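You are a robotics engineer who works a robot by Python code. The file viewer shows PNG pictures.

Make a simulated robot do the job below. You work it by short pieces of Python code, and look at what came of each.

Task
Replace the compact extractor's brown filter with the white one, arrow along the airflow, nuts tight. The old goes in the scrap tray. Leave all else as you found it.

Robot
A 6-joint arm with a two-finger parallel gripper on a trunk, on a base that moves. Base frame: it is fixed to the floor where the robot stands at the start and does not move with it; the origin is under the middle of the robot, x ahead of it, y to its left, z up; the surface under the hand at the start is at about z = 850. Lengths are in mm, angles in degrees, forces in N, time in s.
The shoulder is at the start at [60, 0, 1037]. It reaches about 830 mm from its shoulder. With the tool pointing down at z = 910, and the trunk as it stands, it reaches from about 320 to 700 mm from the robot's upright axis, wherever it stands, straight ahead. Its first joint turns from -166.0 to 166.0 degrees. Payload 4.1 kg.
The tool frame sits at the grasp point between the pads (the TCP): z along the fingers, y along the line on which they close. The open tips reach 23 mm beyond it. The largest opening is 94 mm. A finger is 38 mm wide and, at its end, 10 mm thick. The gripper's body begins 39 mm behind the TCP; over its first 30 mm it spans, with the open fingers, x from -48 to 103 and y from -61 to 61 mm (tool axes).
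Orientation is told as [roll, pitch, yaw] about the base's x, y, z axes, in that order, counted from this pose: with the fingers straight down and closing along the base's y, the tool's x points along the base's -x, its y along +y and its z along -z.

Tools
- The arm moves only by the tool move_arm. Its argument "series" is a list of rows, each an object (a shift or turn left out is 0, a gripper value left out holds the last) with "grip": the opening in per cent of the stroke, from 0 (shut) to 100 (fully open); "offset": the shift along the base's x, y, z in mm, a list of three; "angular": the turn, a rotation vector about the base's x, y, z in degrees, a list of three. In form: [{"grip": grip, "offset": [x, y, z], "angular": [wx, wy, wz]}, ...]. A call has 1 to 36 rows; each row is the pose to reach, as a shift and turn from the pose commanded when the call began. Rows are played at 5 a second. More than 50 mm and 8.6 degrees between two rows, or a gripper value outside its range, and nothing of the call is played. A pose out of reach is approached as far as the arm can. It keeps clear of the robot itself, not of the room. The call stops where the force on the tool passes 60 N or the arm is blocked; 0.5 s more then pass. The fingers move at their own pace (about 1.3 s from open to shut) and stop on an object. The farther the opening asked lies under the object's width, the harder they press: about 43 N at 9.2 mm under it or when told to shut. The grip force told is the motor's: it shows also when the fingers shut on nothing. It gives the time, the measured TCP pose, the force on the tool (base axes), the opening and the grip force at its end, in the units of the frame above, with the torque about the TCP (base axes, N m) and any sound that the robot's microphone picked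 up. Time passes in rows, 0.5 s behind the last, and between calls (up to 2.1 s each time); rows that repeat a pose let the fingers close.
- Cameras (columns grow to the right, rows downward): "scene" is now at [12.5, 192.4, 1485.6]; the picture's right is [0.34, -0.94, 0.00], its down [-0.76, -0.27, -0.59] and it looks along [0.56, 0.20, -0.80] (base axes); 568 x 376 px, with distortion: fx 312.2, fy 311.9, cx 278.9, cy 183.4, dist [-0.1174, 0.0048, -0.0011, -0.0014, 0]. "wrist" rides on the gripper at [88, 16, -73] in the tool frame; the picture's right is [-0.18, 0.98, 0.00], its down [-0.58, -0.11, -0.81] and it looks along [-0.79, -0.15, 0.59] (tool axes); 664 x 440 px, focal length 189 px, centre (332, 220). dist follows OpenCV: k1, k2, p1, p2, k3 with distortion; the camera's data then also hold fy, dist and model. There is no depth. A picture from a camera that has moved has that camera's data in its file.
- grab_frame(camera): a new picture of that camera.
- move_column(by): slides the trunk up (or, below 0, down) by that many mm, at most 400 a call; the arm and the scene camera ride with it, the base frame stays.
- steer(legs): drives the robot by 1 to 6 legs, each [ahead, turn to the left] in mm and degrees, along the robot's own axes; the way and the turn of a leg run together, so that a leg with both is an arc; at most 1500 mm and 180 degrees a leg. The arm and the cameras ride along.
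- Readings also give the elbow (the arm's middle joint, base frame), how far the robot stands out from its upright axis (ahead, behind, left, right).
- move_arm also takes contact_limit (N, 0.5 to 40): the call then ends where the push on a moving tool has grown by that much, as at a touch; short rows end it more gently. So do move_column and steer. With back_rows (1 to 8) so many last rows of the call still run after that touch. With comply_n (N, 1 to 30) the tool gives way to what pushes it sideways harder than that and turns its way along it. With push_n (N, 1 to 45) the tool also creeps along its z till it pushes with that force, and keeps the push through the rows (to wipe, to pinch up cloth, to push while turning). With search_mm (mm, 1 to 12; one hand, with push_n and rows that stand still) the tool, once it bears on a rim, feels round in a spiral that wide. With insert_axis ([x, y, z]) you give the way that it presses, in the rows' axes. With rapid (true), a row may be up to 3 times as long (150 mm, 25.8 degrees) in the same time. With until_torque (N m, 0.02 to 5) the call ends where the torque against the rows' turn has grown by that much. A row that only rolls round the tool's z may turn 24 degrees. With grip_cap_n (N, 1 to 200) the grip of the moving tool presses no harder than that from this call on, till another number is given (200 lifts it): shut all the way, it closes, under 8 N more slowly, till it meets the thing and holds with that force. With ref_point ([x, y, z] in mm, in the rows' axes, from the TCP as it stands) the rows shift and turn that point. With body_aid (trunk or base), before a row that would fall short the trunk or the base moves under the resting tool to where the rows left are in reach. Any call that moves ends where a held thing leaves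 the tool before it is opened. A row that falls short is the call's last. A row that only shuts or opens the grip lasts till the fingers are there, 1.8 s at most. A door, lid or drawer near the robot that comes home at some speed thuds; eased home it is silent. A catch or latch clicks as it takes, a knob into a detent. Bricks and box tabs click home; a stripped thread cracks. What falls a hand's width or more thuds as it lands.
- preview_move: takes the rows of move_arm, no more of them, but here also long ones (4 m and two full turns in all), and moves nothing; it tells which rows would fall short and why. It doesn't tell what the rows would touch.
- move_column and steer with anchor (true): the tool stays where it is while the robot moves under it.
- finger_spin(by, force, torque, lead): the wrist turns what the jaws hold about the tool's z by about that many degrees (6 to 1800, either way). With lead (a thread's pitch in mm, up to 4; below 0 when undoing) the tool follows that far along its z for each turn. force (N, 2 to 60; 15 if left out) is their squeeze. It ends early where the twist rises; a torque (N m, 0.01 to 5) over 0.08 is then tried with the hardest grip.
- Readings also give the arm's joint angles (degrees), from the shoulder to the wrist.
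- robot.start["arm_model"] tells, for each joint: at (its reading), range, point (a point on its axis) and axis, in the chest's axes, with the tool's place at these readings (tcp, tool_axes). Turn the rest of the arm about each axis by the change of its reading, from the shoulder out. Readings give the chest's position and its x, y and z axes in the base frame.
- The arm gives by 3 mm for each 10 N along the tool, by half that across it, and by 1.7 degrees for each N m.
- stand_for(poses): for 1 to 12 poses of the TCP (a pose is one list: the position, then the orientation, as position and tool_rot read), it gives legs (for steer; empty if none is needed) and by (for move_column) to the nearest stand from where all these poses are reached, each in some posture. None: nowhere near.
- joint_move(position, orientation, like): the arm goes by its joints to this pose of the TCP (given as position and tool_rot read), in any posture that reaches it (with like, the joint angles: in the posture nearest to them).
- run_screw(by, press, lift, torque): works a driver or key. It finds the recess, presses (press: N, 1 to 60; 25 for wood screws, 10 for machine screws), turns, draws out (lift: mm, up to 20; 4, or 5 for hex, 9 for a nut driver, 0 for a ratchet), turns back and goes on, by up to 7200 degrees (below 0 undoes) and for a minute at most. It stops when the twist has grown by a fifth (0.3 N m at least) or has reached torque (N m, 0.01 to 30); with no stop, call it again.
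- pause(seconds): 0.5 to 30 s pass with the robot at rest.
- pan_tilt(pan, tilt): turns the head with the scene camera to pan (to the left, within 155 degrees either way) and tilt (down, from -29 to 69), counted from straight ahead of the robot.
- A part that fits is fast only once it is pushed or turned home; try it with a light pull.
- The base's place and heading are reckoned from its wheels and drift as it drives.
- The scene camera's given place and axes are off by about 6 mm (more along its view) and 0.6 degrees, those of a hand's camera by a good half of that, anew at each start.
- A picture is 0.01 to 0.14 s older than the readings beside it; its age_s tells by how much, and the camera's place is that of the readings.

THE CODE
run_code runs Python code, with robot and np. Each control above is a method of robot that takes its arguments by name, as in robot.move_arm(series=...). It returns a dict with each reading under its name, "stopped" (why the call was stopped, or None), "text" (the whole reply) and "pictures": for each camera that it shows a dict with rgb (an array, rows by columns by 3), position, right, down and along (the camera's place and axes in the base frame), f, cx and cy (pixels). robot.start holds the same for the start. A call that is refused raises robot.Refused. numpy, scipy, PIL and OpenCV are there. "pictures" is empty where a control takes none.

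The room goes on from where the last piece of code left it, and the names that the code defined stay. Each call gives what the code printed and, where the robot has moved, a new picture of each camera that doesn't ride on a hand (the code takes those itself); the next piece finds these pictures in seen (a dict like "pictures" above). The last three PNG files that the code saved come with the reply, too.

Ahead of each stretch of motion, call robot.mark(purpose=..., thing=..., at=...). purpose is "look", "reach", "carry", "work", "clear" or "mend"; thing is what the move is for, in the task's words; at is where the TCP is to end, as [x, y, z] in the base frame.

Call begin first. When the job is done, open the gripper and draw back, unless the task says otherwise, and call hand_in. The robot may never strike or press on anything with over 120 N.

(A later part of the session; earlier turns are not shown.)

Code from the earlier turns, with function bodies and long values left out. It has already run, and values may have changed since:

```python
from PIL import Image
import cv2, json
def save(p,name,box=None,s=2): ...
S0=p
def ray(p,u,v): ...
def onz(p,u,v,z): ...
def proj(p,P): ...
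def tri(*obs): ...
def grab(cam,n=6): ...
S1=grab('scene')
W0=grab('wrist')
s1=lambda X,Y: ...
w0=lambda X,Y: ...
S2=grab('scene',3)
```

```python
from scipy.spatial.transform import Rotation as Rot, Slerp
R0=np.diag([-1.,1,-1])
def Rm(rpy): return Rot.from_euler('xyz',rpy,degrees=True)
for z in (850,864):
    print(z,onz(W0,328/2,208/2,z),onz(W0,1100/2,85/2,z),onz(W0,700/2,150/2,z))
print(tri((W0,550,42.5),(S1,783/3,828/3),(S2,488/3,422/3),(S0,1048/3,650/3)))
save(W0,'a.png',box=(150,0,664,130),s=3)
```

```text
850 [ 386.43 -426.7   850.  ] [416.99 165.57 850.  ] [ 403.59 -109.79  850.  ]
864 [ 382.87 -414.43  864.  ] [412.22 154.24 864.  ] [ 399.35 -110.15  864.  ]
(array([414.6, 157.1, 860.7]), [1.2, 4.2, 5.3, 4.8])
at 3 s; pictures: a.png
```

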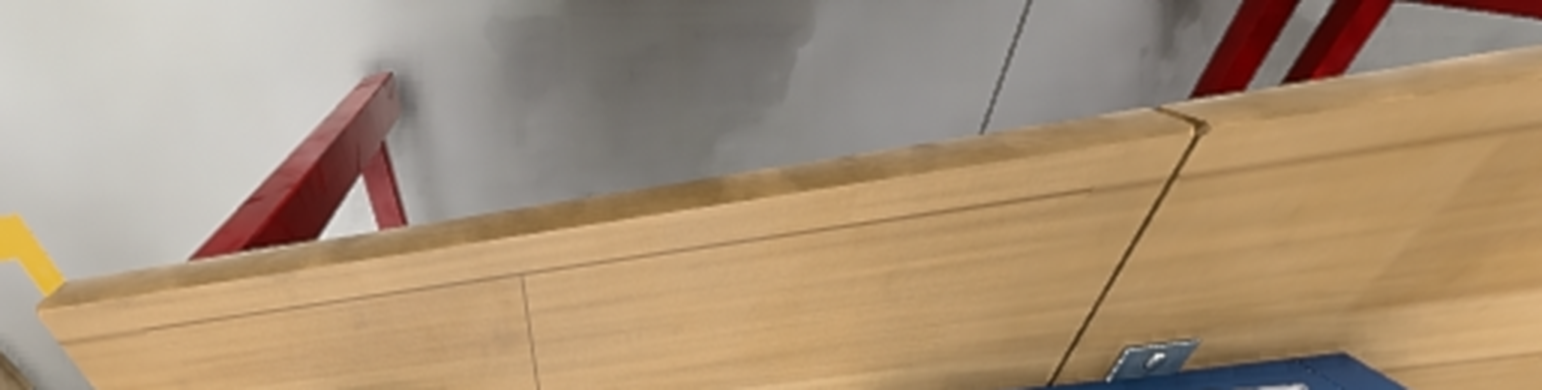

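```python
robot.mark(purpose='reach',thing='compact extractor',at=[553,-160,1128])
r=robot.steer(legs=[[175,-3]]); print(r['text'])
r=robot.pan_tilt(pan=-8,tilt=53); print(r['text'])
S3=grab('scene'); W1=grab('wrist'); save(S3,'a.png',s=3); save(W1,'b.png')
```

```text
time: 4.3
position: [557.6, -161.8, 1128.7]
tool_rot: [0.0, -0.1, -3.3]
wrist_force: [-0.6, 0.3, -0.5]
torque: [0.01, 0.03, -0.02]
finger_gap: 94.1
grasp_force: 0.0
joint angles: [22.6, -3.6, 0.0, 107.3, 0.0, 76.4, -22.6]
elbow: [255.2, -16.1, 1348.5]
trunk travel left (down, up): [-466.0, 124.0]
robot x, y, heading: [179.4, -6.4, -3.2]
stands out: [434.0, 255.0, 268.0, 268.0]
chest position: [179.3, -3.4, 1036.9]
chest axes: [[0.9984, -0.0558, -0.0004], [0.0558, 0.9984, 0.0], [0.0004, 0.0, 1.0]]
head pan, tilt: [-35.0, 68.7]
time: 5.6
position: [556.6, -162.2, 1129.4]
tool_rot: [0.0, -0.1, -3.3]
wrist_force: [0.2, 0.4, 0.3]
torque: [0.01, 0.0, -0.04]
finger_gap: 94.1
grasp_force: 0.1
joint angles: [22.6, -3.6, 0.0, 107.3, 0.0, 76.4, -22.6]
elbow: [255.2, -16.1, 1348.5]
trunk travel left (down, up): [-466.0, 124.0]
robot x, y, heading: [179.1, -6.4, -3.2]
stands out: [434.0, 255.0, 276.0, 268.0]
chest position: [178.6, -4.9, 1036.6]
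chest axes: [[0.9985, -0.0555, 0.0], [0.0555, 0.9985, 0.0], [0.0, 0.0, 1.0]]
head pan, tilt: [-8.1, 53.1]
at 6 s; pictures: scene, a.png, b.png
```

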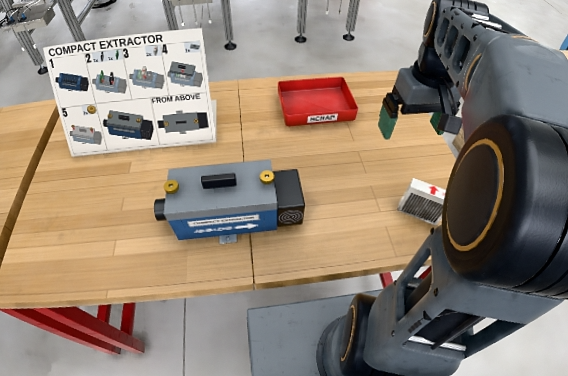

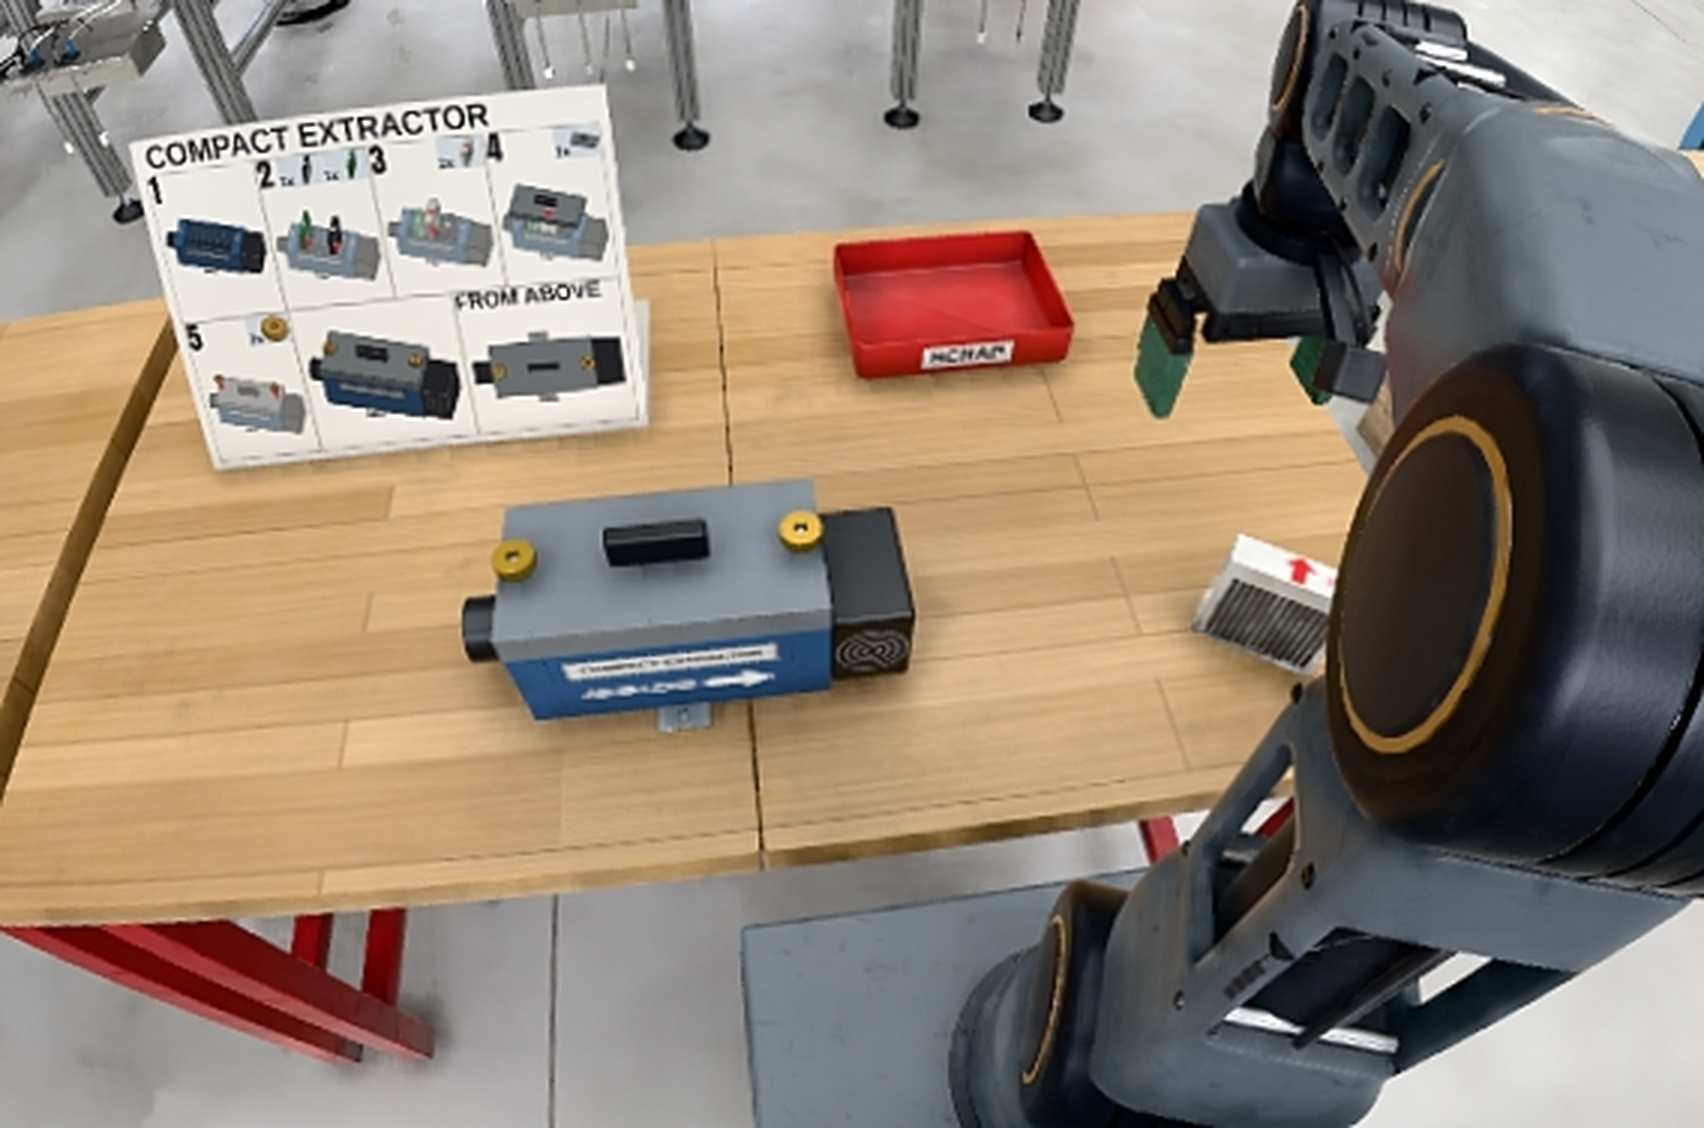

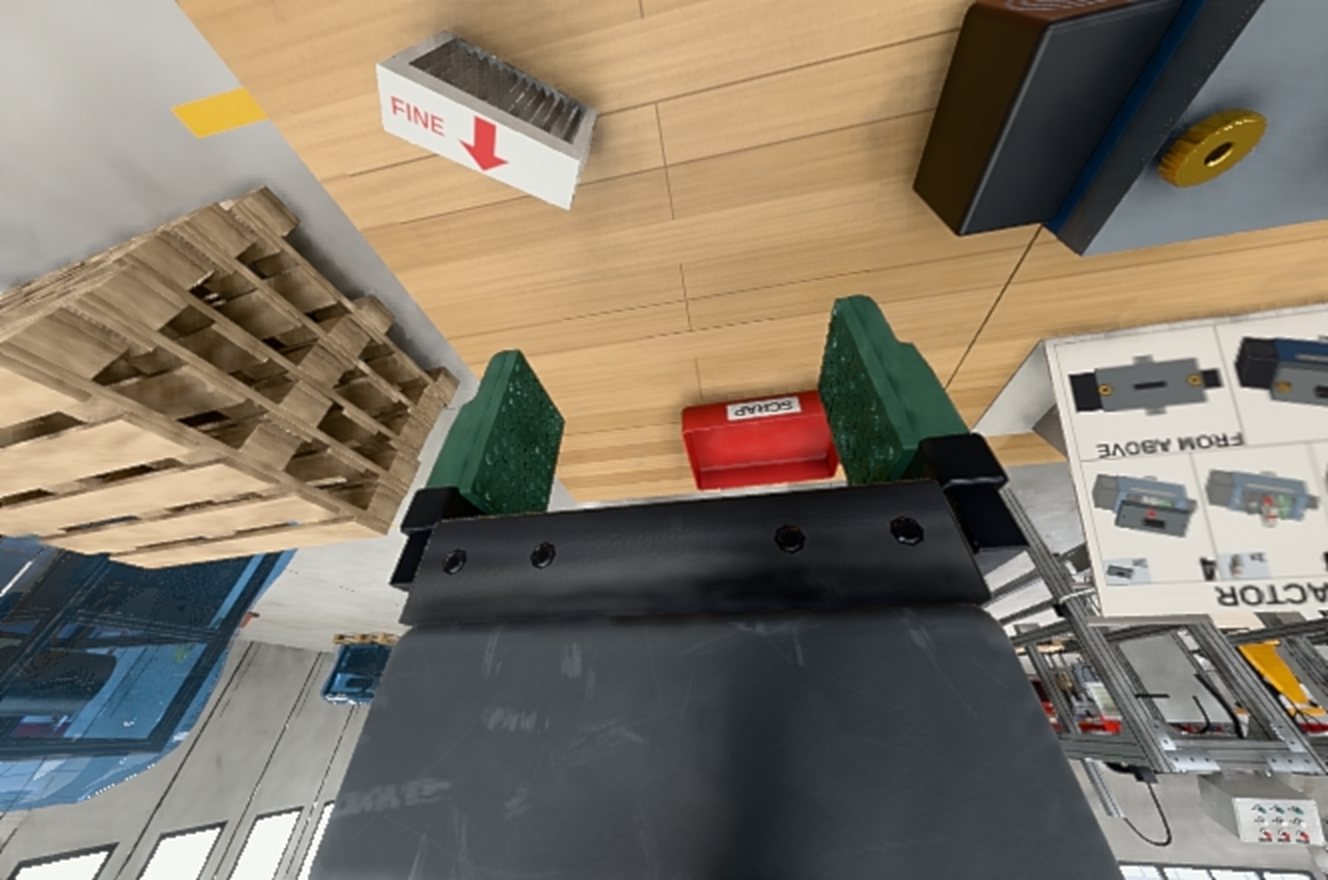

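```python
last=r
save(S3,'a.png',box=(145,145,315,250),s=9)
save(W1,'b.png',box=(180,0,310,115),s=10)
print('nutR',tri((S3,801/3,526/3),(W1,1219/2,155/2)), tri((W0,420+418/6,100+622/6),(W1,1219/2,155/2)),tri((S3,801/3,526/3),s1(985,222)))
print('lidBR',tri((S3,812/3,479/3),(W1,1082/2,255/2)))
print('arrow tip',tri((S3,1303/3,557/3),(W1,486/2,172/2)),tri((W0,240+493/12,125+780/12),(W1,486/2,172/2)))
print('plank T',tri((S3,1113/3,559/3),(W1,656/2,103/2)),tri((W0,667/2,310/2),(W1,656/2,103/2)))
print('label',tri((S3,967/3,355/3),(W1,764/2,408/2)))
```

```text
nutR (array([593.7,  96.7, 990.8]), [0.1, 0.1]) (array([602.6, 113.8, 976.2]), [0.5, 0.5]) (array([608.7,  95.3, 971.4]), [0.7, 0.7])
lidBR (array([647.1,  79.6, 974.9]), [0.1, 0.1])
arrow tip (array([ 526.3, -261.5,  950.3]), [2.5, 2.5]) (array([ 528.4, -259.5,  947. ]), [1.3, 1.3])
plank T (array([ 539.7, -141.3,  942.2]), [22.9, 22.9]) (array([ 543.4, -162.2,  842.4]), [1.7, 1.7])
label (array([ 843.8, -103.9,  892.6]), [0.2, 0.2])
at 6 s; pictures: a.png, b.png
```

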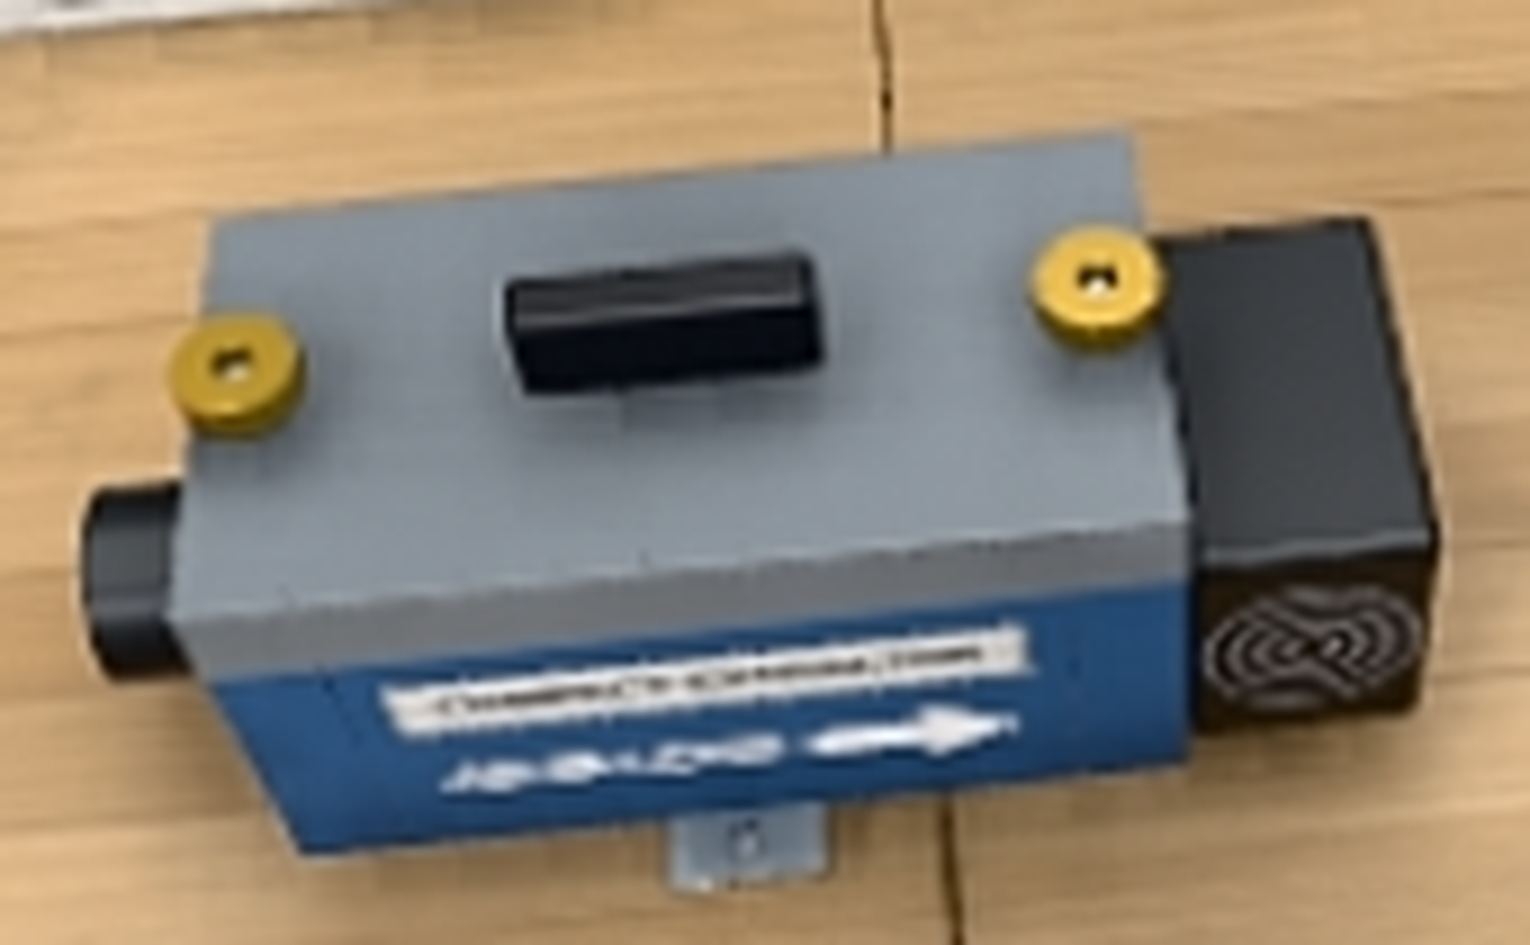

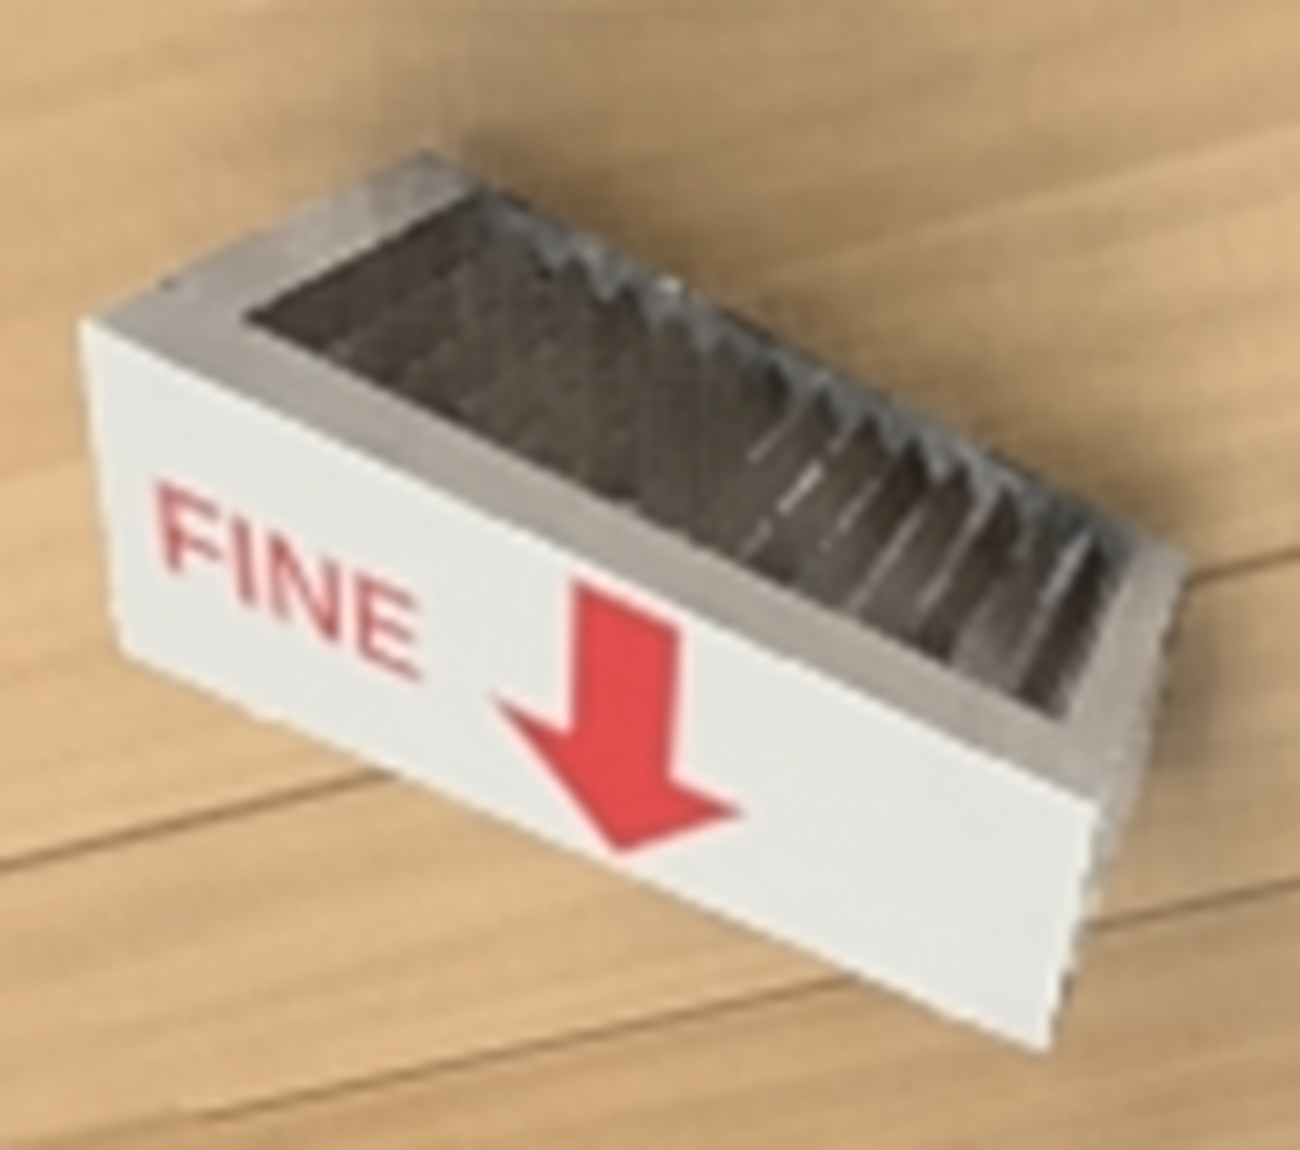

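```python
cmdP=np.array([557.0,-162.0,1129.0]); cmdR=Rm([0,-0.05,-3.25]); cmdG=100.
def show(r):
    print('t',r['time'],'pos',r['position'],'rot',r['tool_rot'],'F',r['wrist_force'],'T',r['torque'],'gap',r['finger_gap'],'gf',r['grasp_force'],'stopped',r['stopped'])
    known=('time','position','tool_rot','wrist_force','torque:','finger_gap','grasp_force','elbow','robot x','stands out','chest','head pan','trunk')
    for l in r['text'].split('\n'):
        if not l.startswith(known): print('   ',l)
def sync(r=None):
    global cmdP,cmdR
    r=r or last; cmdP=np.array(r['position'],float); cmdR=Rm(r['tool_rot'])
def plan(wps,rpy=None,grip=None,v=38,w=7.0,blend=25,rspan=(0,1),gspan=(0,1),hold=0,nmin=1):
    pts=[cmdP]+[np.array(p,float) for p in wps]
    path=[pts[0]]
    for i in range(1,len(pts)-1):
        a,b,c=pts[i-1],pts[i],pts[i+1]; la,lc=np.linalg.norm(a-b),np.linalg.norm(c-b)
        d=min(blend,la/2,lc/2); p0=b+(a-b)/la*d; p2=b+(c-b)/lc*d
        for t in np.linspace(0,1,12): path.append((1-t)**2*p0+2*t*(1-t)*b+t*t*p2)
    path.append(pts[-1]); path=np.array(path)
    s=np.r_[0,np.cumsum(np.linalg.norm(np.diff(path,axis=0),axis=1))]; L=s[-1]
    rv=np.zeros(3) if rpy is None else ((rpy if isinstance(rpy,Rot) else Rm(rpy))*cmdR.inv()).as_rotvec(degrees=True)
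    for n in range(nmin,37):
        k=np.arange(n)+.5; wt=np.minimum(1,np.minimum(k,n-k)/2.2); f=np.cumsum(wt)/wt.sum()
        fr=np.clip((f-rspan[0])/(rspan[1]-rspan[0]),0,1)
        if np.diff(np.r_[0,f]).max()*L<=v and np.diff(np.r_[0,fr]).max()*np.linalg.norm(rv)<=w: break
    rows=[]
    for a,b in zip(f,fr):
        P=np.array([np.interp(a*L,s,path[:,j]) for j in range(3)]) if L>0 else cmdP
        row={'offset':[float(x) for x in P-cmdP],'angular':[float(x) for x in rv*b]}
        if grip is not None and a>=gspan[0]: row['grip']=float(grip)
        rows.append(row)
    rows+= [dict(rows[-1]) for _ in range(hold)]
    return rows,pts[-1],Rot.from_rotvec(rv,degrees=True)*cmdR
def go(wps,rpy=None,grip=None,opts={},**k):
    global cmdP,cmdR,last
    rows,P,R=plan(wps,rpy,grip,**k)
    r=robot.move_arm(series=rows,**opts); last=r
    cmdP,cmdR=P,R
    if r['stopped'] or 'push_n' in opts or 'comply_n' in opts: sync(r)
    show(r); print('    cmd',cmdP,'meas-cmd',np.array(r['position'])-cmdP)
    return r
def jaw(g,**opts):
    global last
    last=robot.move_arm(series=[{'grip':g}],**opts); show(last); return last
V={}
def wpic(name,n=4):
    p=grab('wrist',n); p['tcp']=np.array(last['position']); p['rpy']=np.array(last['tool_rot']); p['cmd']=cmdP.copy(); p['gap']=last['finger_gap']; V[name]=p; return p
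W1['tcp']=np.array(last['position']); W1['rpy']=np.array(last['tool_rot']); W1['cmd']=cmdP.copy(); V['W1']=W1; V['S3']=S3
robot.mark(purpose='reach',thing='right nut',at=[597,103,995])
go([[570,95,1085]],rpy=[0,0,-3.3],grip=52)
p=wpic('W2'); save(p,'a.png',s=2.5)
```

```text
t 8.2 pos [568.6, 95.7, 1085.7] rot [-0.2, 0.0, -3.1] F [-0.5, -0.3, -0.1] T [0.0, 0.0, 0.02] gap 48.6 gf 0.1 stopped None
    joint angles: [-20.7, -3.2, 0.0, 114.4, -0.2, 68.9, 20.7]
    joints allow a turn about the tool's z of: [150.0, -190.0]
    cmd [ 570.   95. 1085.] meas-cmd [-1.4  0.7  0.7]
at 8 s; pictures: scene, a.png
```

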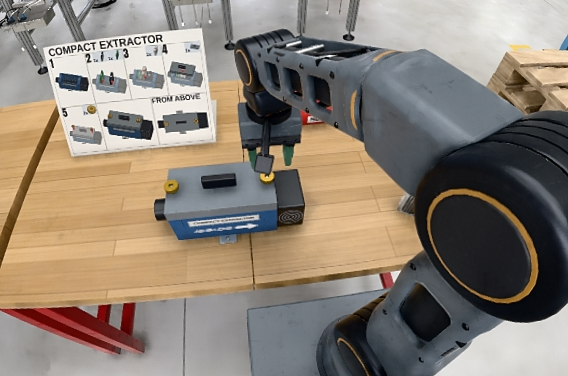

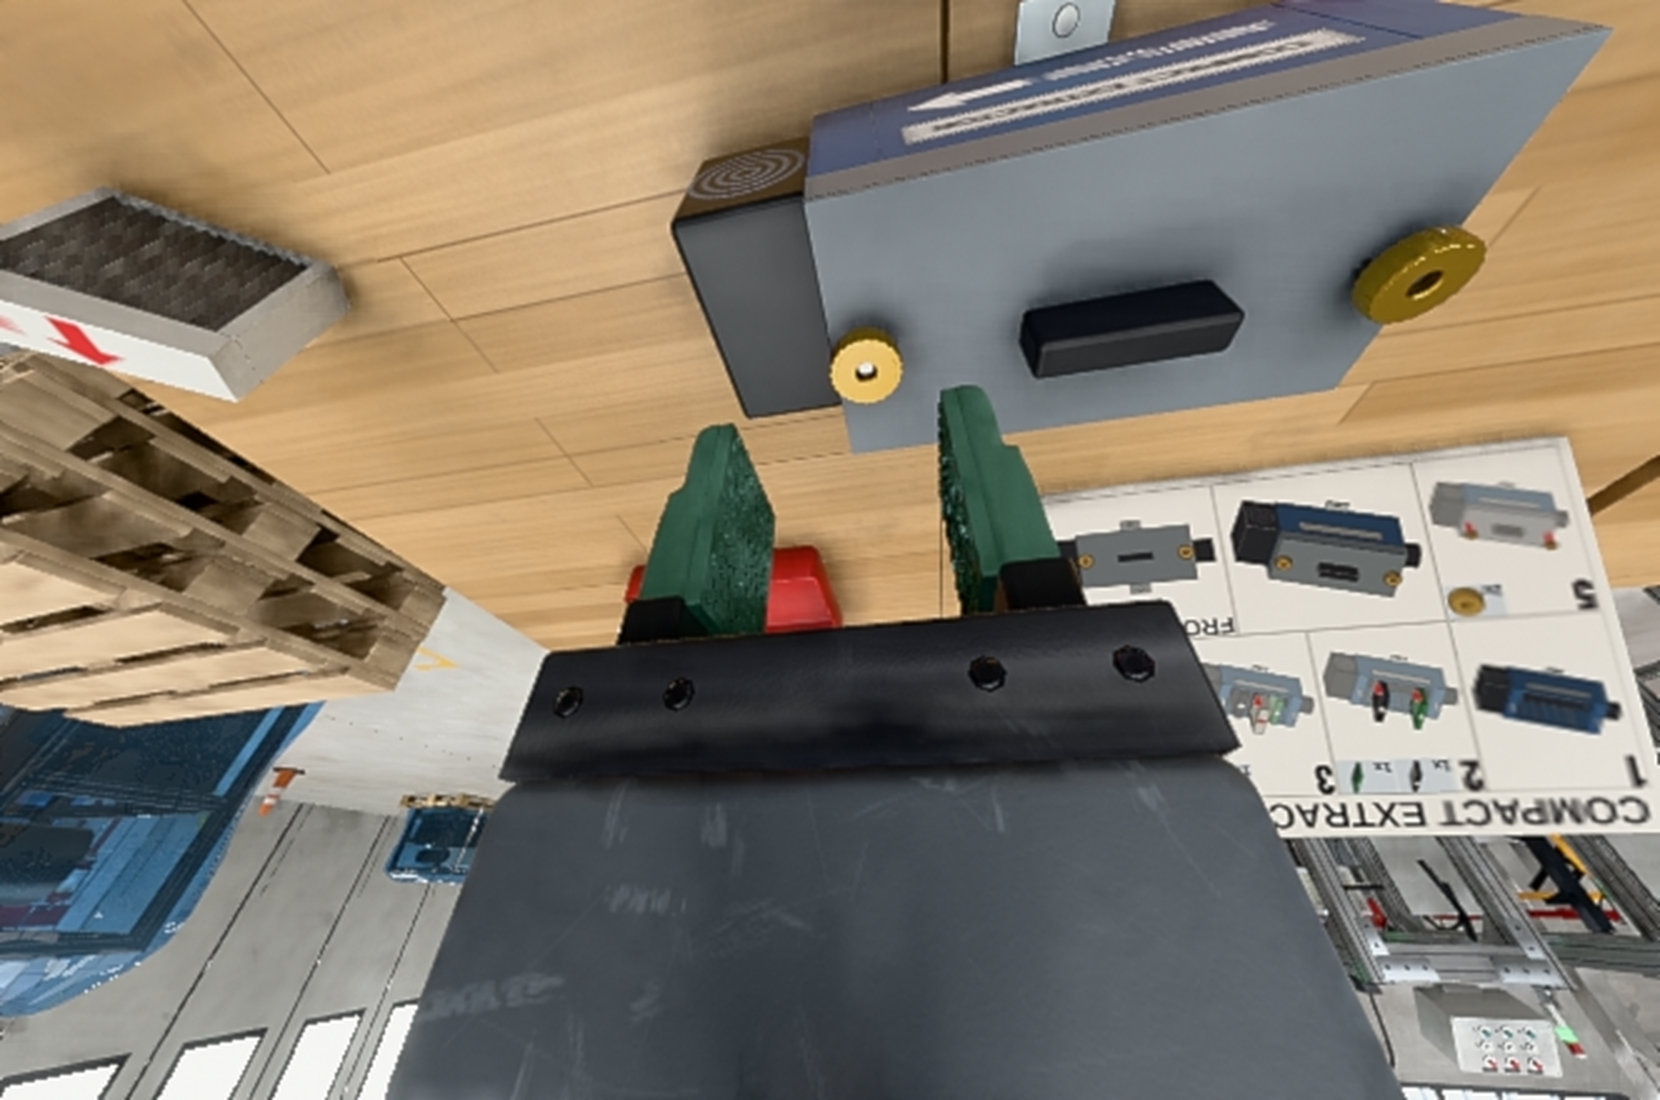

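```python
W2=V['W2']
def sheet(items,name,half=16,s=12,cols=4):
    # crops round guessed pixels, cross at the guess
    from PIL import ImageDraw
    n=len(items); rows=(n+cols-1)//cols; W=2*half*s
    im=Image.new('RGB',(W*min(cols,n),W*rows))
    for i,(lab,p,u,v) in enumerate(items):
        a=np.asarray(p['rgb'],np.float32)
        M=np.array([[1/s,0,u-half-.5+.5/s],[0,1/s,v-half-.5+.5/s]])
        c=cv2.warpAffine(a,M,(W,W),flags=cv2.INTER_CUBIC|cv2.WARP_INVERSE_MAP)
        c=Image.fromarray(np.clip(c,0,255).astype('uint8')); d=ImageDraw.Draw(c)
        for a0,a1 in((0,W/2-12),(W/2+12,W)):
            d.line([(W/2,a0),(W/2,a1)],fill=(255,0,255)); d.line([(a0,W/2),(a1,W/2)],fill=(255,0,255))
        d.text((4,4),f'{lab} {u:.1f},{v:.1f}',fill=(255,0,255)); im.paste(c,((i%cols)*W,(i//cols)*W))
    im.save(name)
OBS={'nutR':{'W1':(609.5,77.5),'W2':(346.6,149.2),'S3':(145+1098/9,145+277/9)},
'nutL':{'W2':(570,114.4),'S3':(145+232/9,145+365/9)},
'lidBR':{'W1':(541,127.5),'W2':(340.8,181.6),'S3':(145+1132/9,145+132/9)},
'lidBL':{'W2':(534.8,155.2),'S3':(145+212/9,145+220/9)},
'lidFR':{'W2':(321.6,80.4),'S3':(145+1190/9,145+520/9)},
'lidFL':{'W2':(645,11.2),'S3':(145+168/9,145+622/9)},
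'plankT':{'W1':(328,51.5),'W2':(160,102.8),'S3':(1077/3,454/3)},
'fTL':{'W1':(289.8,80.5),'W2':(84.4,144),'S3':(1228/3,561/3)},
'fBL':{'W1':(284.8,105.2),'W2':(94.8,160.8),'S3':(1242/3,535/3)},
'ftip':{'W1':(242.3,85.5),'W2':(42,147),'S3':(1303/3,557/3)},
'fbotR':{'W1':(222.5,15),'W2':(41.6,74.8)}}
for k,o in OBS.items():
    print(k, tri(*[(V[n],*uv) for n,uv in o.items() if n[0]=='W']) if sum(n[0]=='W' for n in o)>1 else '', tri(*[(V[n],*uv) for n,uv in o.items()]))
it=[(k+' '+n,V[n],*uv) for k,o in OBS.items() for n,uv in o.items() if n[0]=='W']
sheet(it,'a.png',half=14,s=10,cols=5)
it=[(k+' '+n,V[n],*uv) for k,o in OBS.items() for n,uv in o.items() if n[0]=='S']
sheet(it,'b.png',half=14,s=10,cols=5)
```

```text
nutR (array([596.6, 102.9, 985.1]), [0.5, 0.5]) (array([594.8,  99.8, 987.9]), [0.6, 3.3, 3.2])
nutL  (array([602.1, 288.8, 994.8]), [0.3, 0.3])
lidBR (array([651.9,  85.6, 968.8]), [0.2, 0.2]) (array([649.5,  82.5, 971.8]), [0.2, 3.5, 3.6])
lidBL  (array([654.8, 297.4, 982.3]), [1.6, 1.6])
lidFR  (array([537.3,  89.8, 970.4]), [3.1, 3.1])
lidFL  (array([549.2, 307.1, 977. ]), [0.4, 0.4])
plankT (array([ 541.5, -163.4,  851.4]), [0.1, 0.1]) (array([ 545.8, -109.6,  980.2]), [54.3, 52.2, 65.2])
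fTL (array([ 536.2, -205. ,  950.4]), [0.8, 0.8]) (array([ 535.8, -206.1,  949. ]), [0.8, 1.6, 1.6])
fBL (array([ 557.4, -221.3,  951.2]), [0.2, 0.2]) (array([ 556.8, -224.7,  949. ]), [3.1, 1.2, 4.0])
ftip (array([ 527.1, -259.5,  951.1]), [0.3, 0.3]) (array([ 526.8, -262.5,  949.3]), [2.0, 0.9, 2.3])
fbotR (array([ 475.8, -283.9,  852.6]), [0.4, 0.4]) (array([ 475.8, -283.9,  852.6]), [0.4, 0.4])
at 8 s; pictures: a.png, b.png
```

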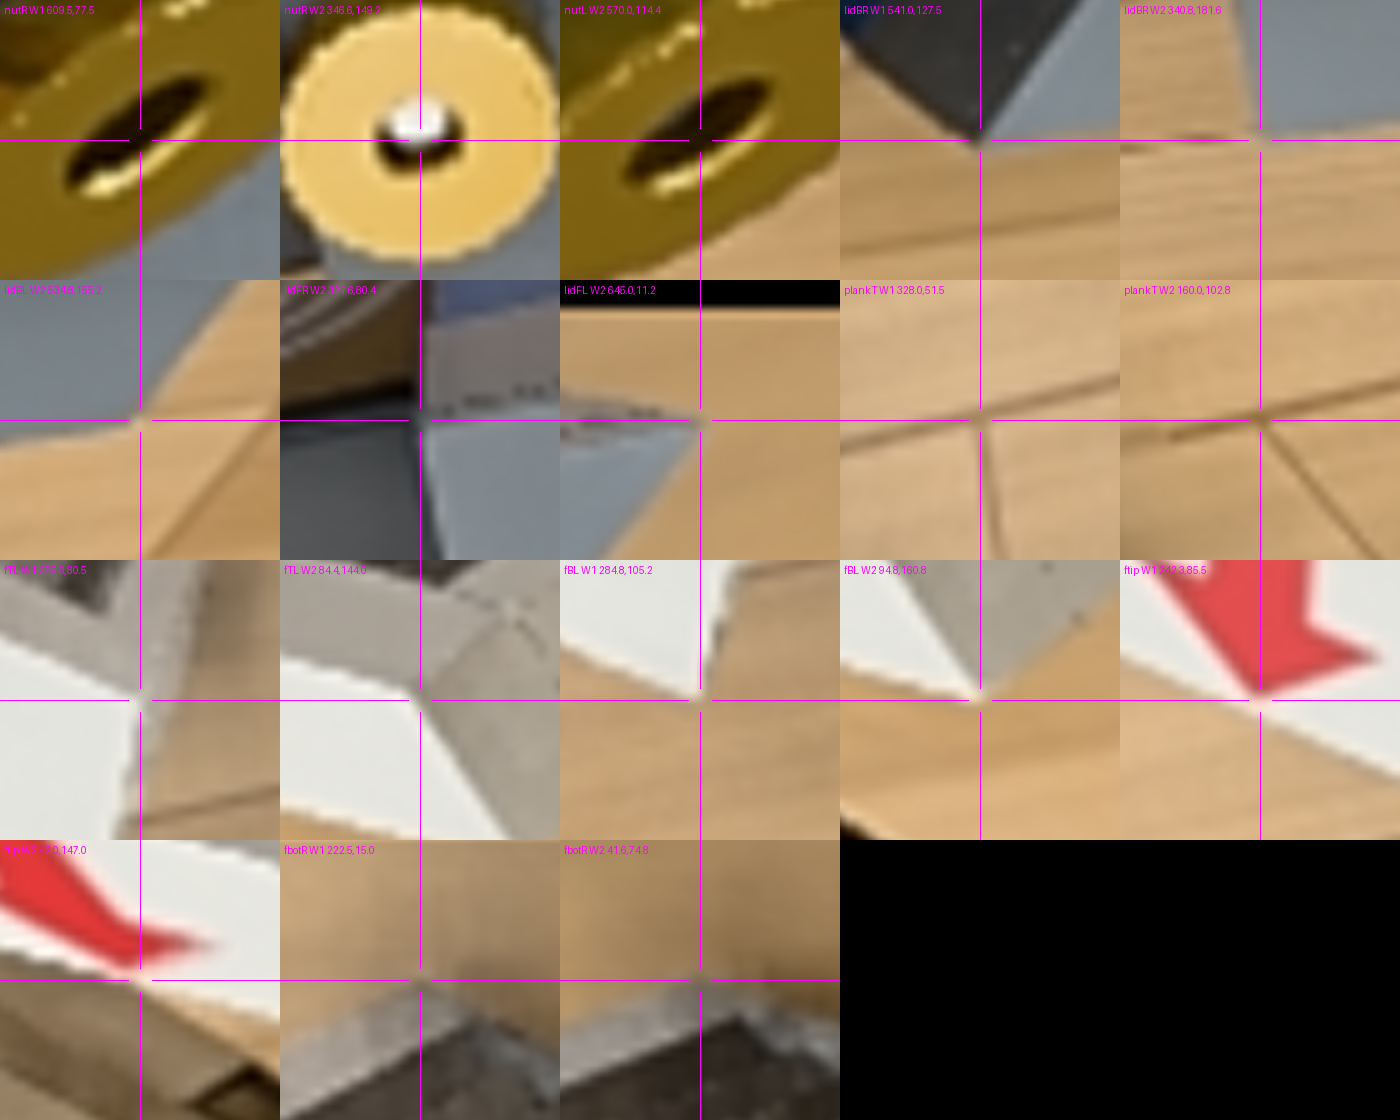

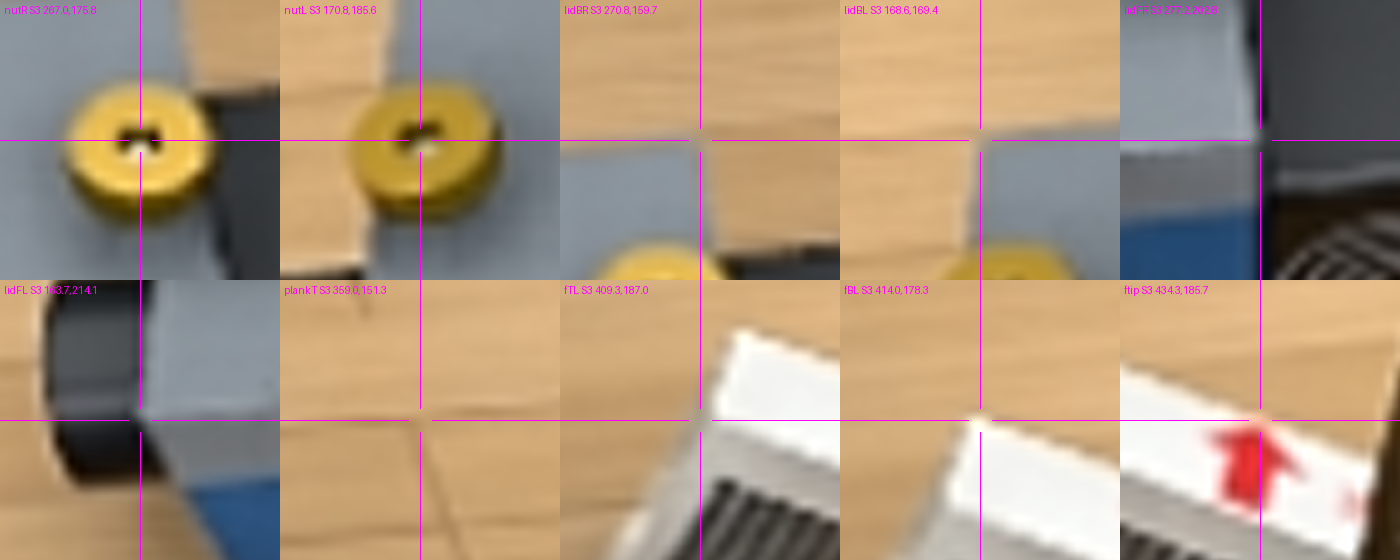

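```python
del OBS['plankT']['S3']
def toolcam(p):
    R=Rm(p['rpy']).as_matrix()@R0
    q=dict(p); q['position']=R.T@(p['position']-p['tcp'])
    for k in('right','down','along'): q[k]=R.T@p[k]
    return q
np.set_printoptions(precision=4)
for p in (W1,W2):
    q=toolcam(p); print(q['position'],q['right'],q['down'],q['along'])
np.set_printoptions(precision=2)
save(W1,'a.png',box=(195,135,525,325),s=5)
save(W2,'b.png',box=(240,140,440,270),s=8)
S4=grab('scene'); save(S4,'c.png',box=(230,110,310,190),s=12)
```

```text
[ 86.7954  17.0245 -73.8516] [-0.1811  0.9835  0.0005] [-0.5853 -0.1074 -0.8037] [-0.7904 -0.1459  0.595 ]
[ 87.0664  15.2614 -72.4537] [-0.186   0.9826 -0.0005] [-0.5814 -0.1105 -0.8061] [-0.7921 -0.1496  0.5918]
at 8 s; pictures: a.png, b.png, c.png
```

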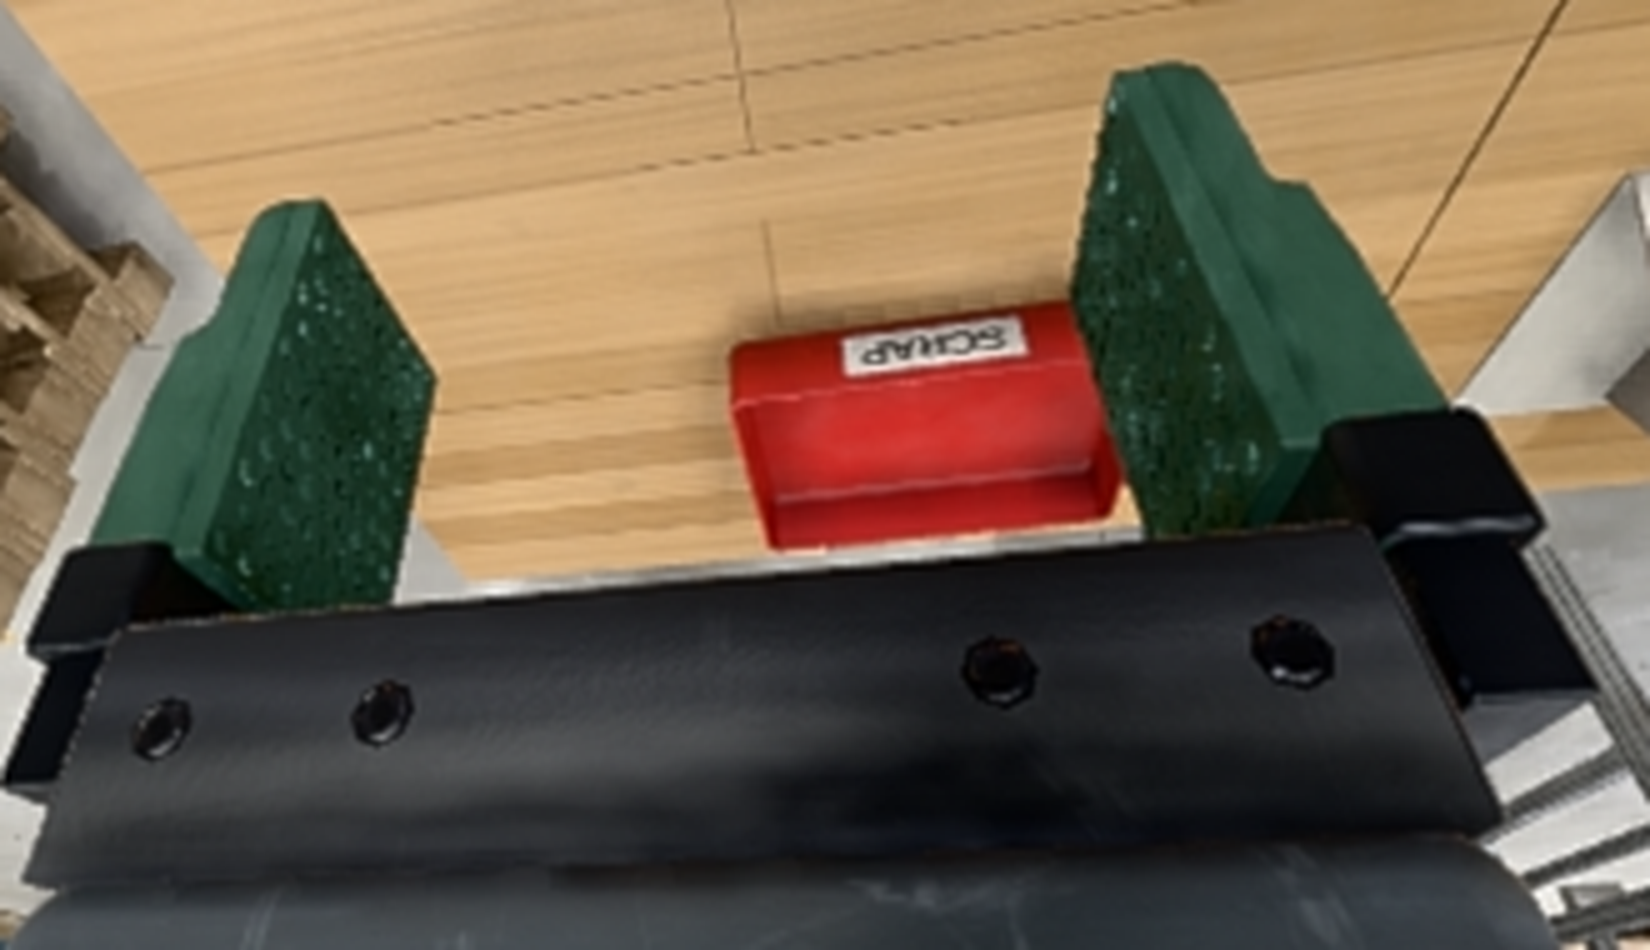

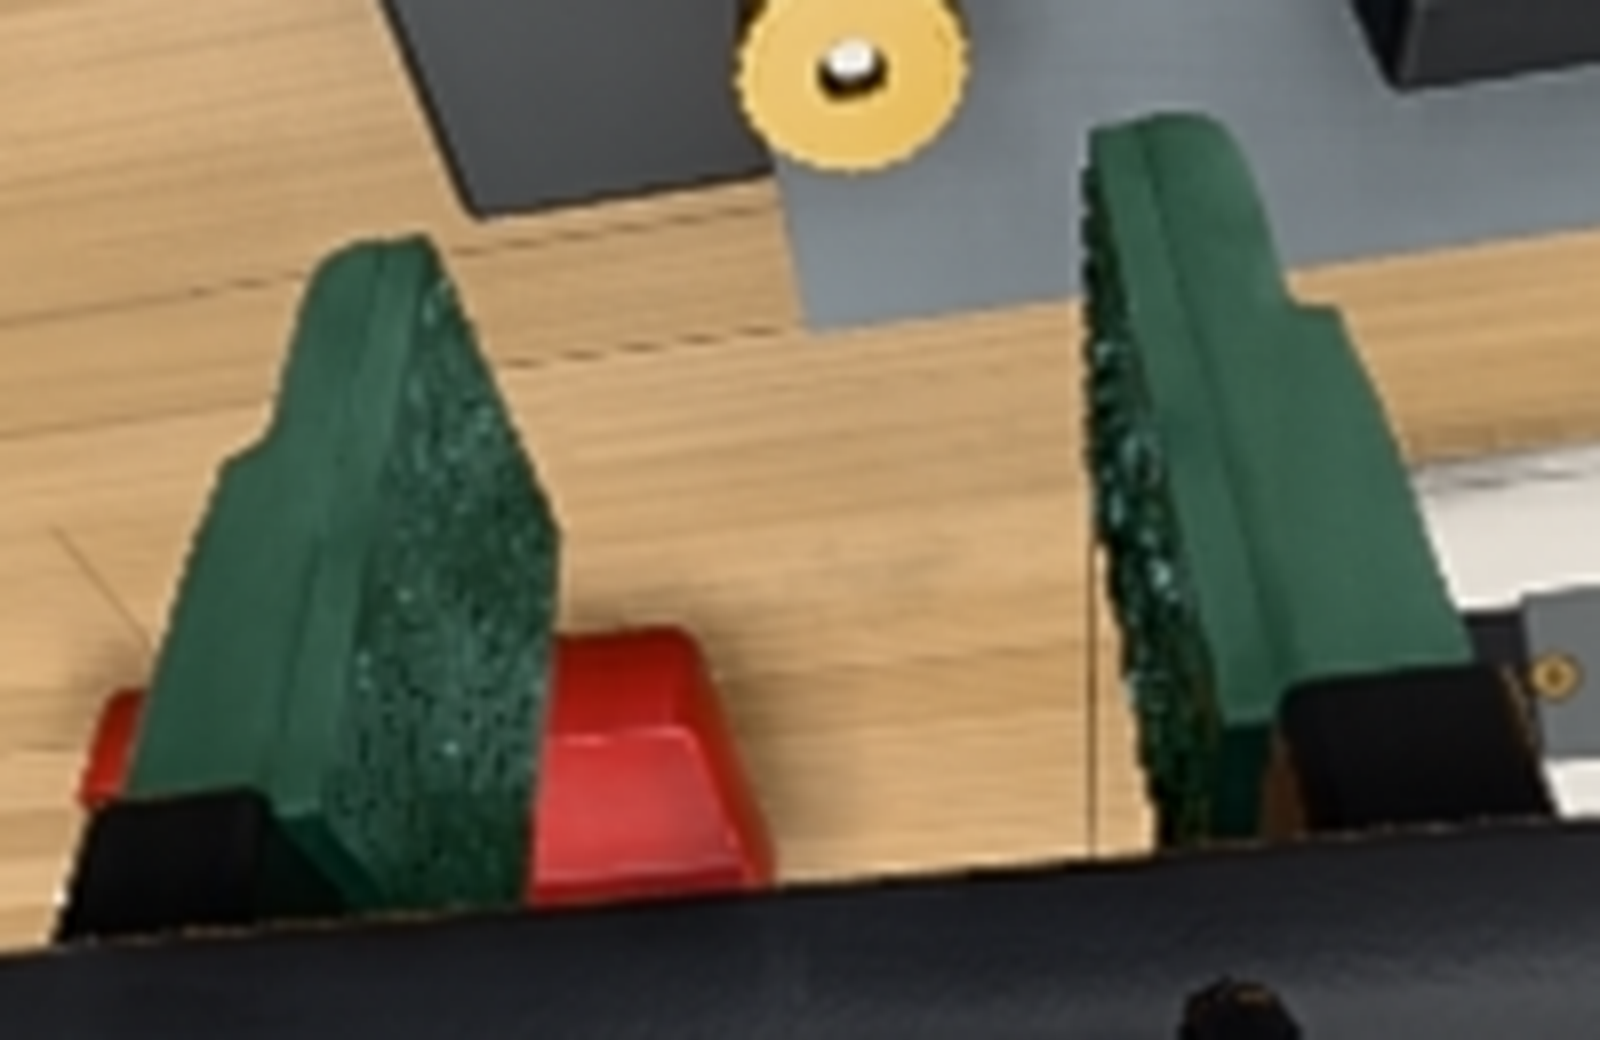

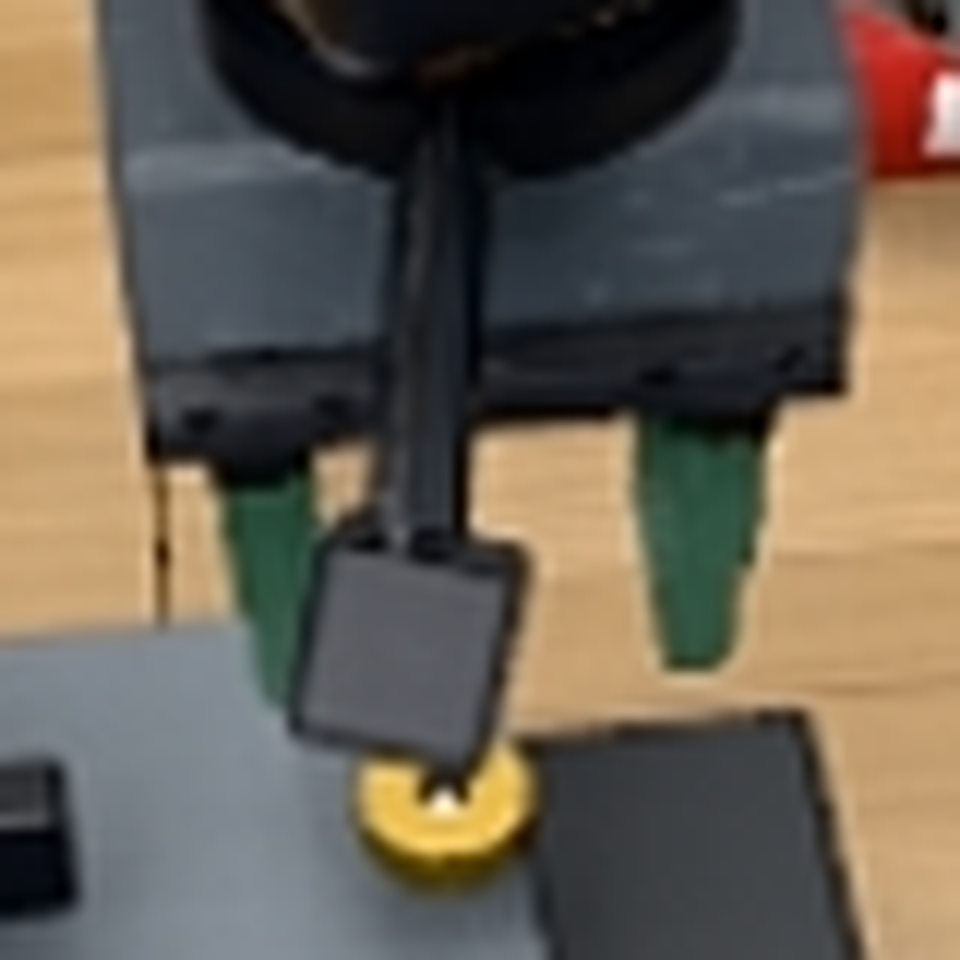

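```python
from scipy.optimize import least_squares
Cax=np.mean([[toolcam(p)[k] for k in('right','down','along')] for p in(W1,W2)],0)
U,_,Vt=np.linalg.svd(Cax); Cax=U@Vt
Cpos=np.array([87.6,16.3,-73.2])
def tcam(dp=np.zeros(3),dr=np.zeros(3)):
    A=Cax@Rot.from_rotvec(dr,degrees=True).as_matrix().T
    return dict(position=Cpos+dp,right=A[0],down=A[1],along=A[2],f=189.2,cx=332.,cy=220.)
a=lambda X,Y:(195+X/5,135+Y/5); b=lambda X,Y:(240+X/8,140+Y/8)
F={'tipnear':[(-47.05,a(323,199)),(47.05,a(1114,72)),(-24.3,b(428,233)),(24.3,b(1090,130))],
'tipfar':[(-47.05,a(438,380)),(47.05,a(1070,297)),(-24.3,b(562,530))],
'topnear':[(-47.05,a(202,557)),(47.05,a(1285,447)),(-24.3,b(322,813)),(24.3,b(1222,727))]}
def tri_t(obs,c):
    oo=[]
    for y,uv in obs:
        q=dict(c); q['position']=c['position']-np.array([0,y,0]); oo.append((q,*uv))
    return tri(*oo)
for k,o in F.items(): print(k,tri_t(o,tcam()))
# screws on the body: symmetric pairs
for uv in [a(162,728),a(382,713),a(1000,671),a(1293,653),a(120,630),a(1365,523),a(22,882),a(1505,820)]:
    o,d=ray(tcam(),*uv); print(o+d*(30-o[0])/d[0])
```

```text
tipnear (array([19.3,  4.5, 19.4]), [0.3, 0.2, 0.3, 0.2])
tipfar (array([-16.9,   4.6,  19.8]), [0.6, 0.2, 0.5])
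topnear (array([ 19. ,   4.5, -30.6]), [0.3, 0.2, 0.3, 0.1])
[ 30.   -31.41 -51.15]
[ 30.   -15.08 -51.15]
[ 30.    24.98 -51.17]
[ 30.    41.42 -51.29]
[ 30.   -37.77 -43.33]
[ 30.    48.37 -43.33]
[ 30.   -37.94 -60.72]
[ 30.    48.09 -60.79]
at 8 s; pictures: none, as the robot has not moved
```

```python
go([[597,98.5,1045],[597.5,98.5,1014]],rpy=[0,0,-3.3],v=30)
p=wpic('W3'); save(p,'a.png',s=2.5); save(p,'b.png',box=(240,120,440,270),s=8)
```

```text
t 9.3 pos [597.4, 98.3, 1013.2] rot [-0.2, 0.1, -3.1] F [-0.1, -0.2, 0.1] T [0.02, -0.04, -0.01] gap 48.6 gf 0.0 stopped None
    joint angles: [-19.9, 6.4, 0.0, 116.4, -0.1, 57.3, 20.0]
    joints allow a turn about the tool's z of: [150.0, -190.0]
    cmd [ 597.5   98.5 1014. ] meas-cmd [-0.1 -0.2 -0.8]
at 9 s; pictures: scene, a.png, b.png
```

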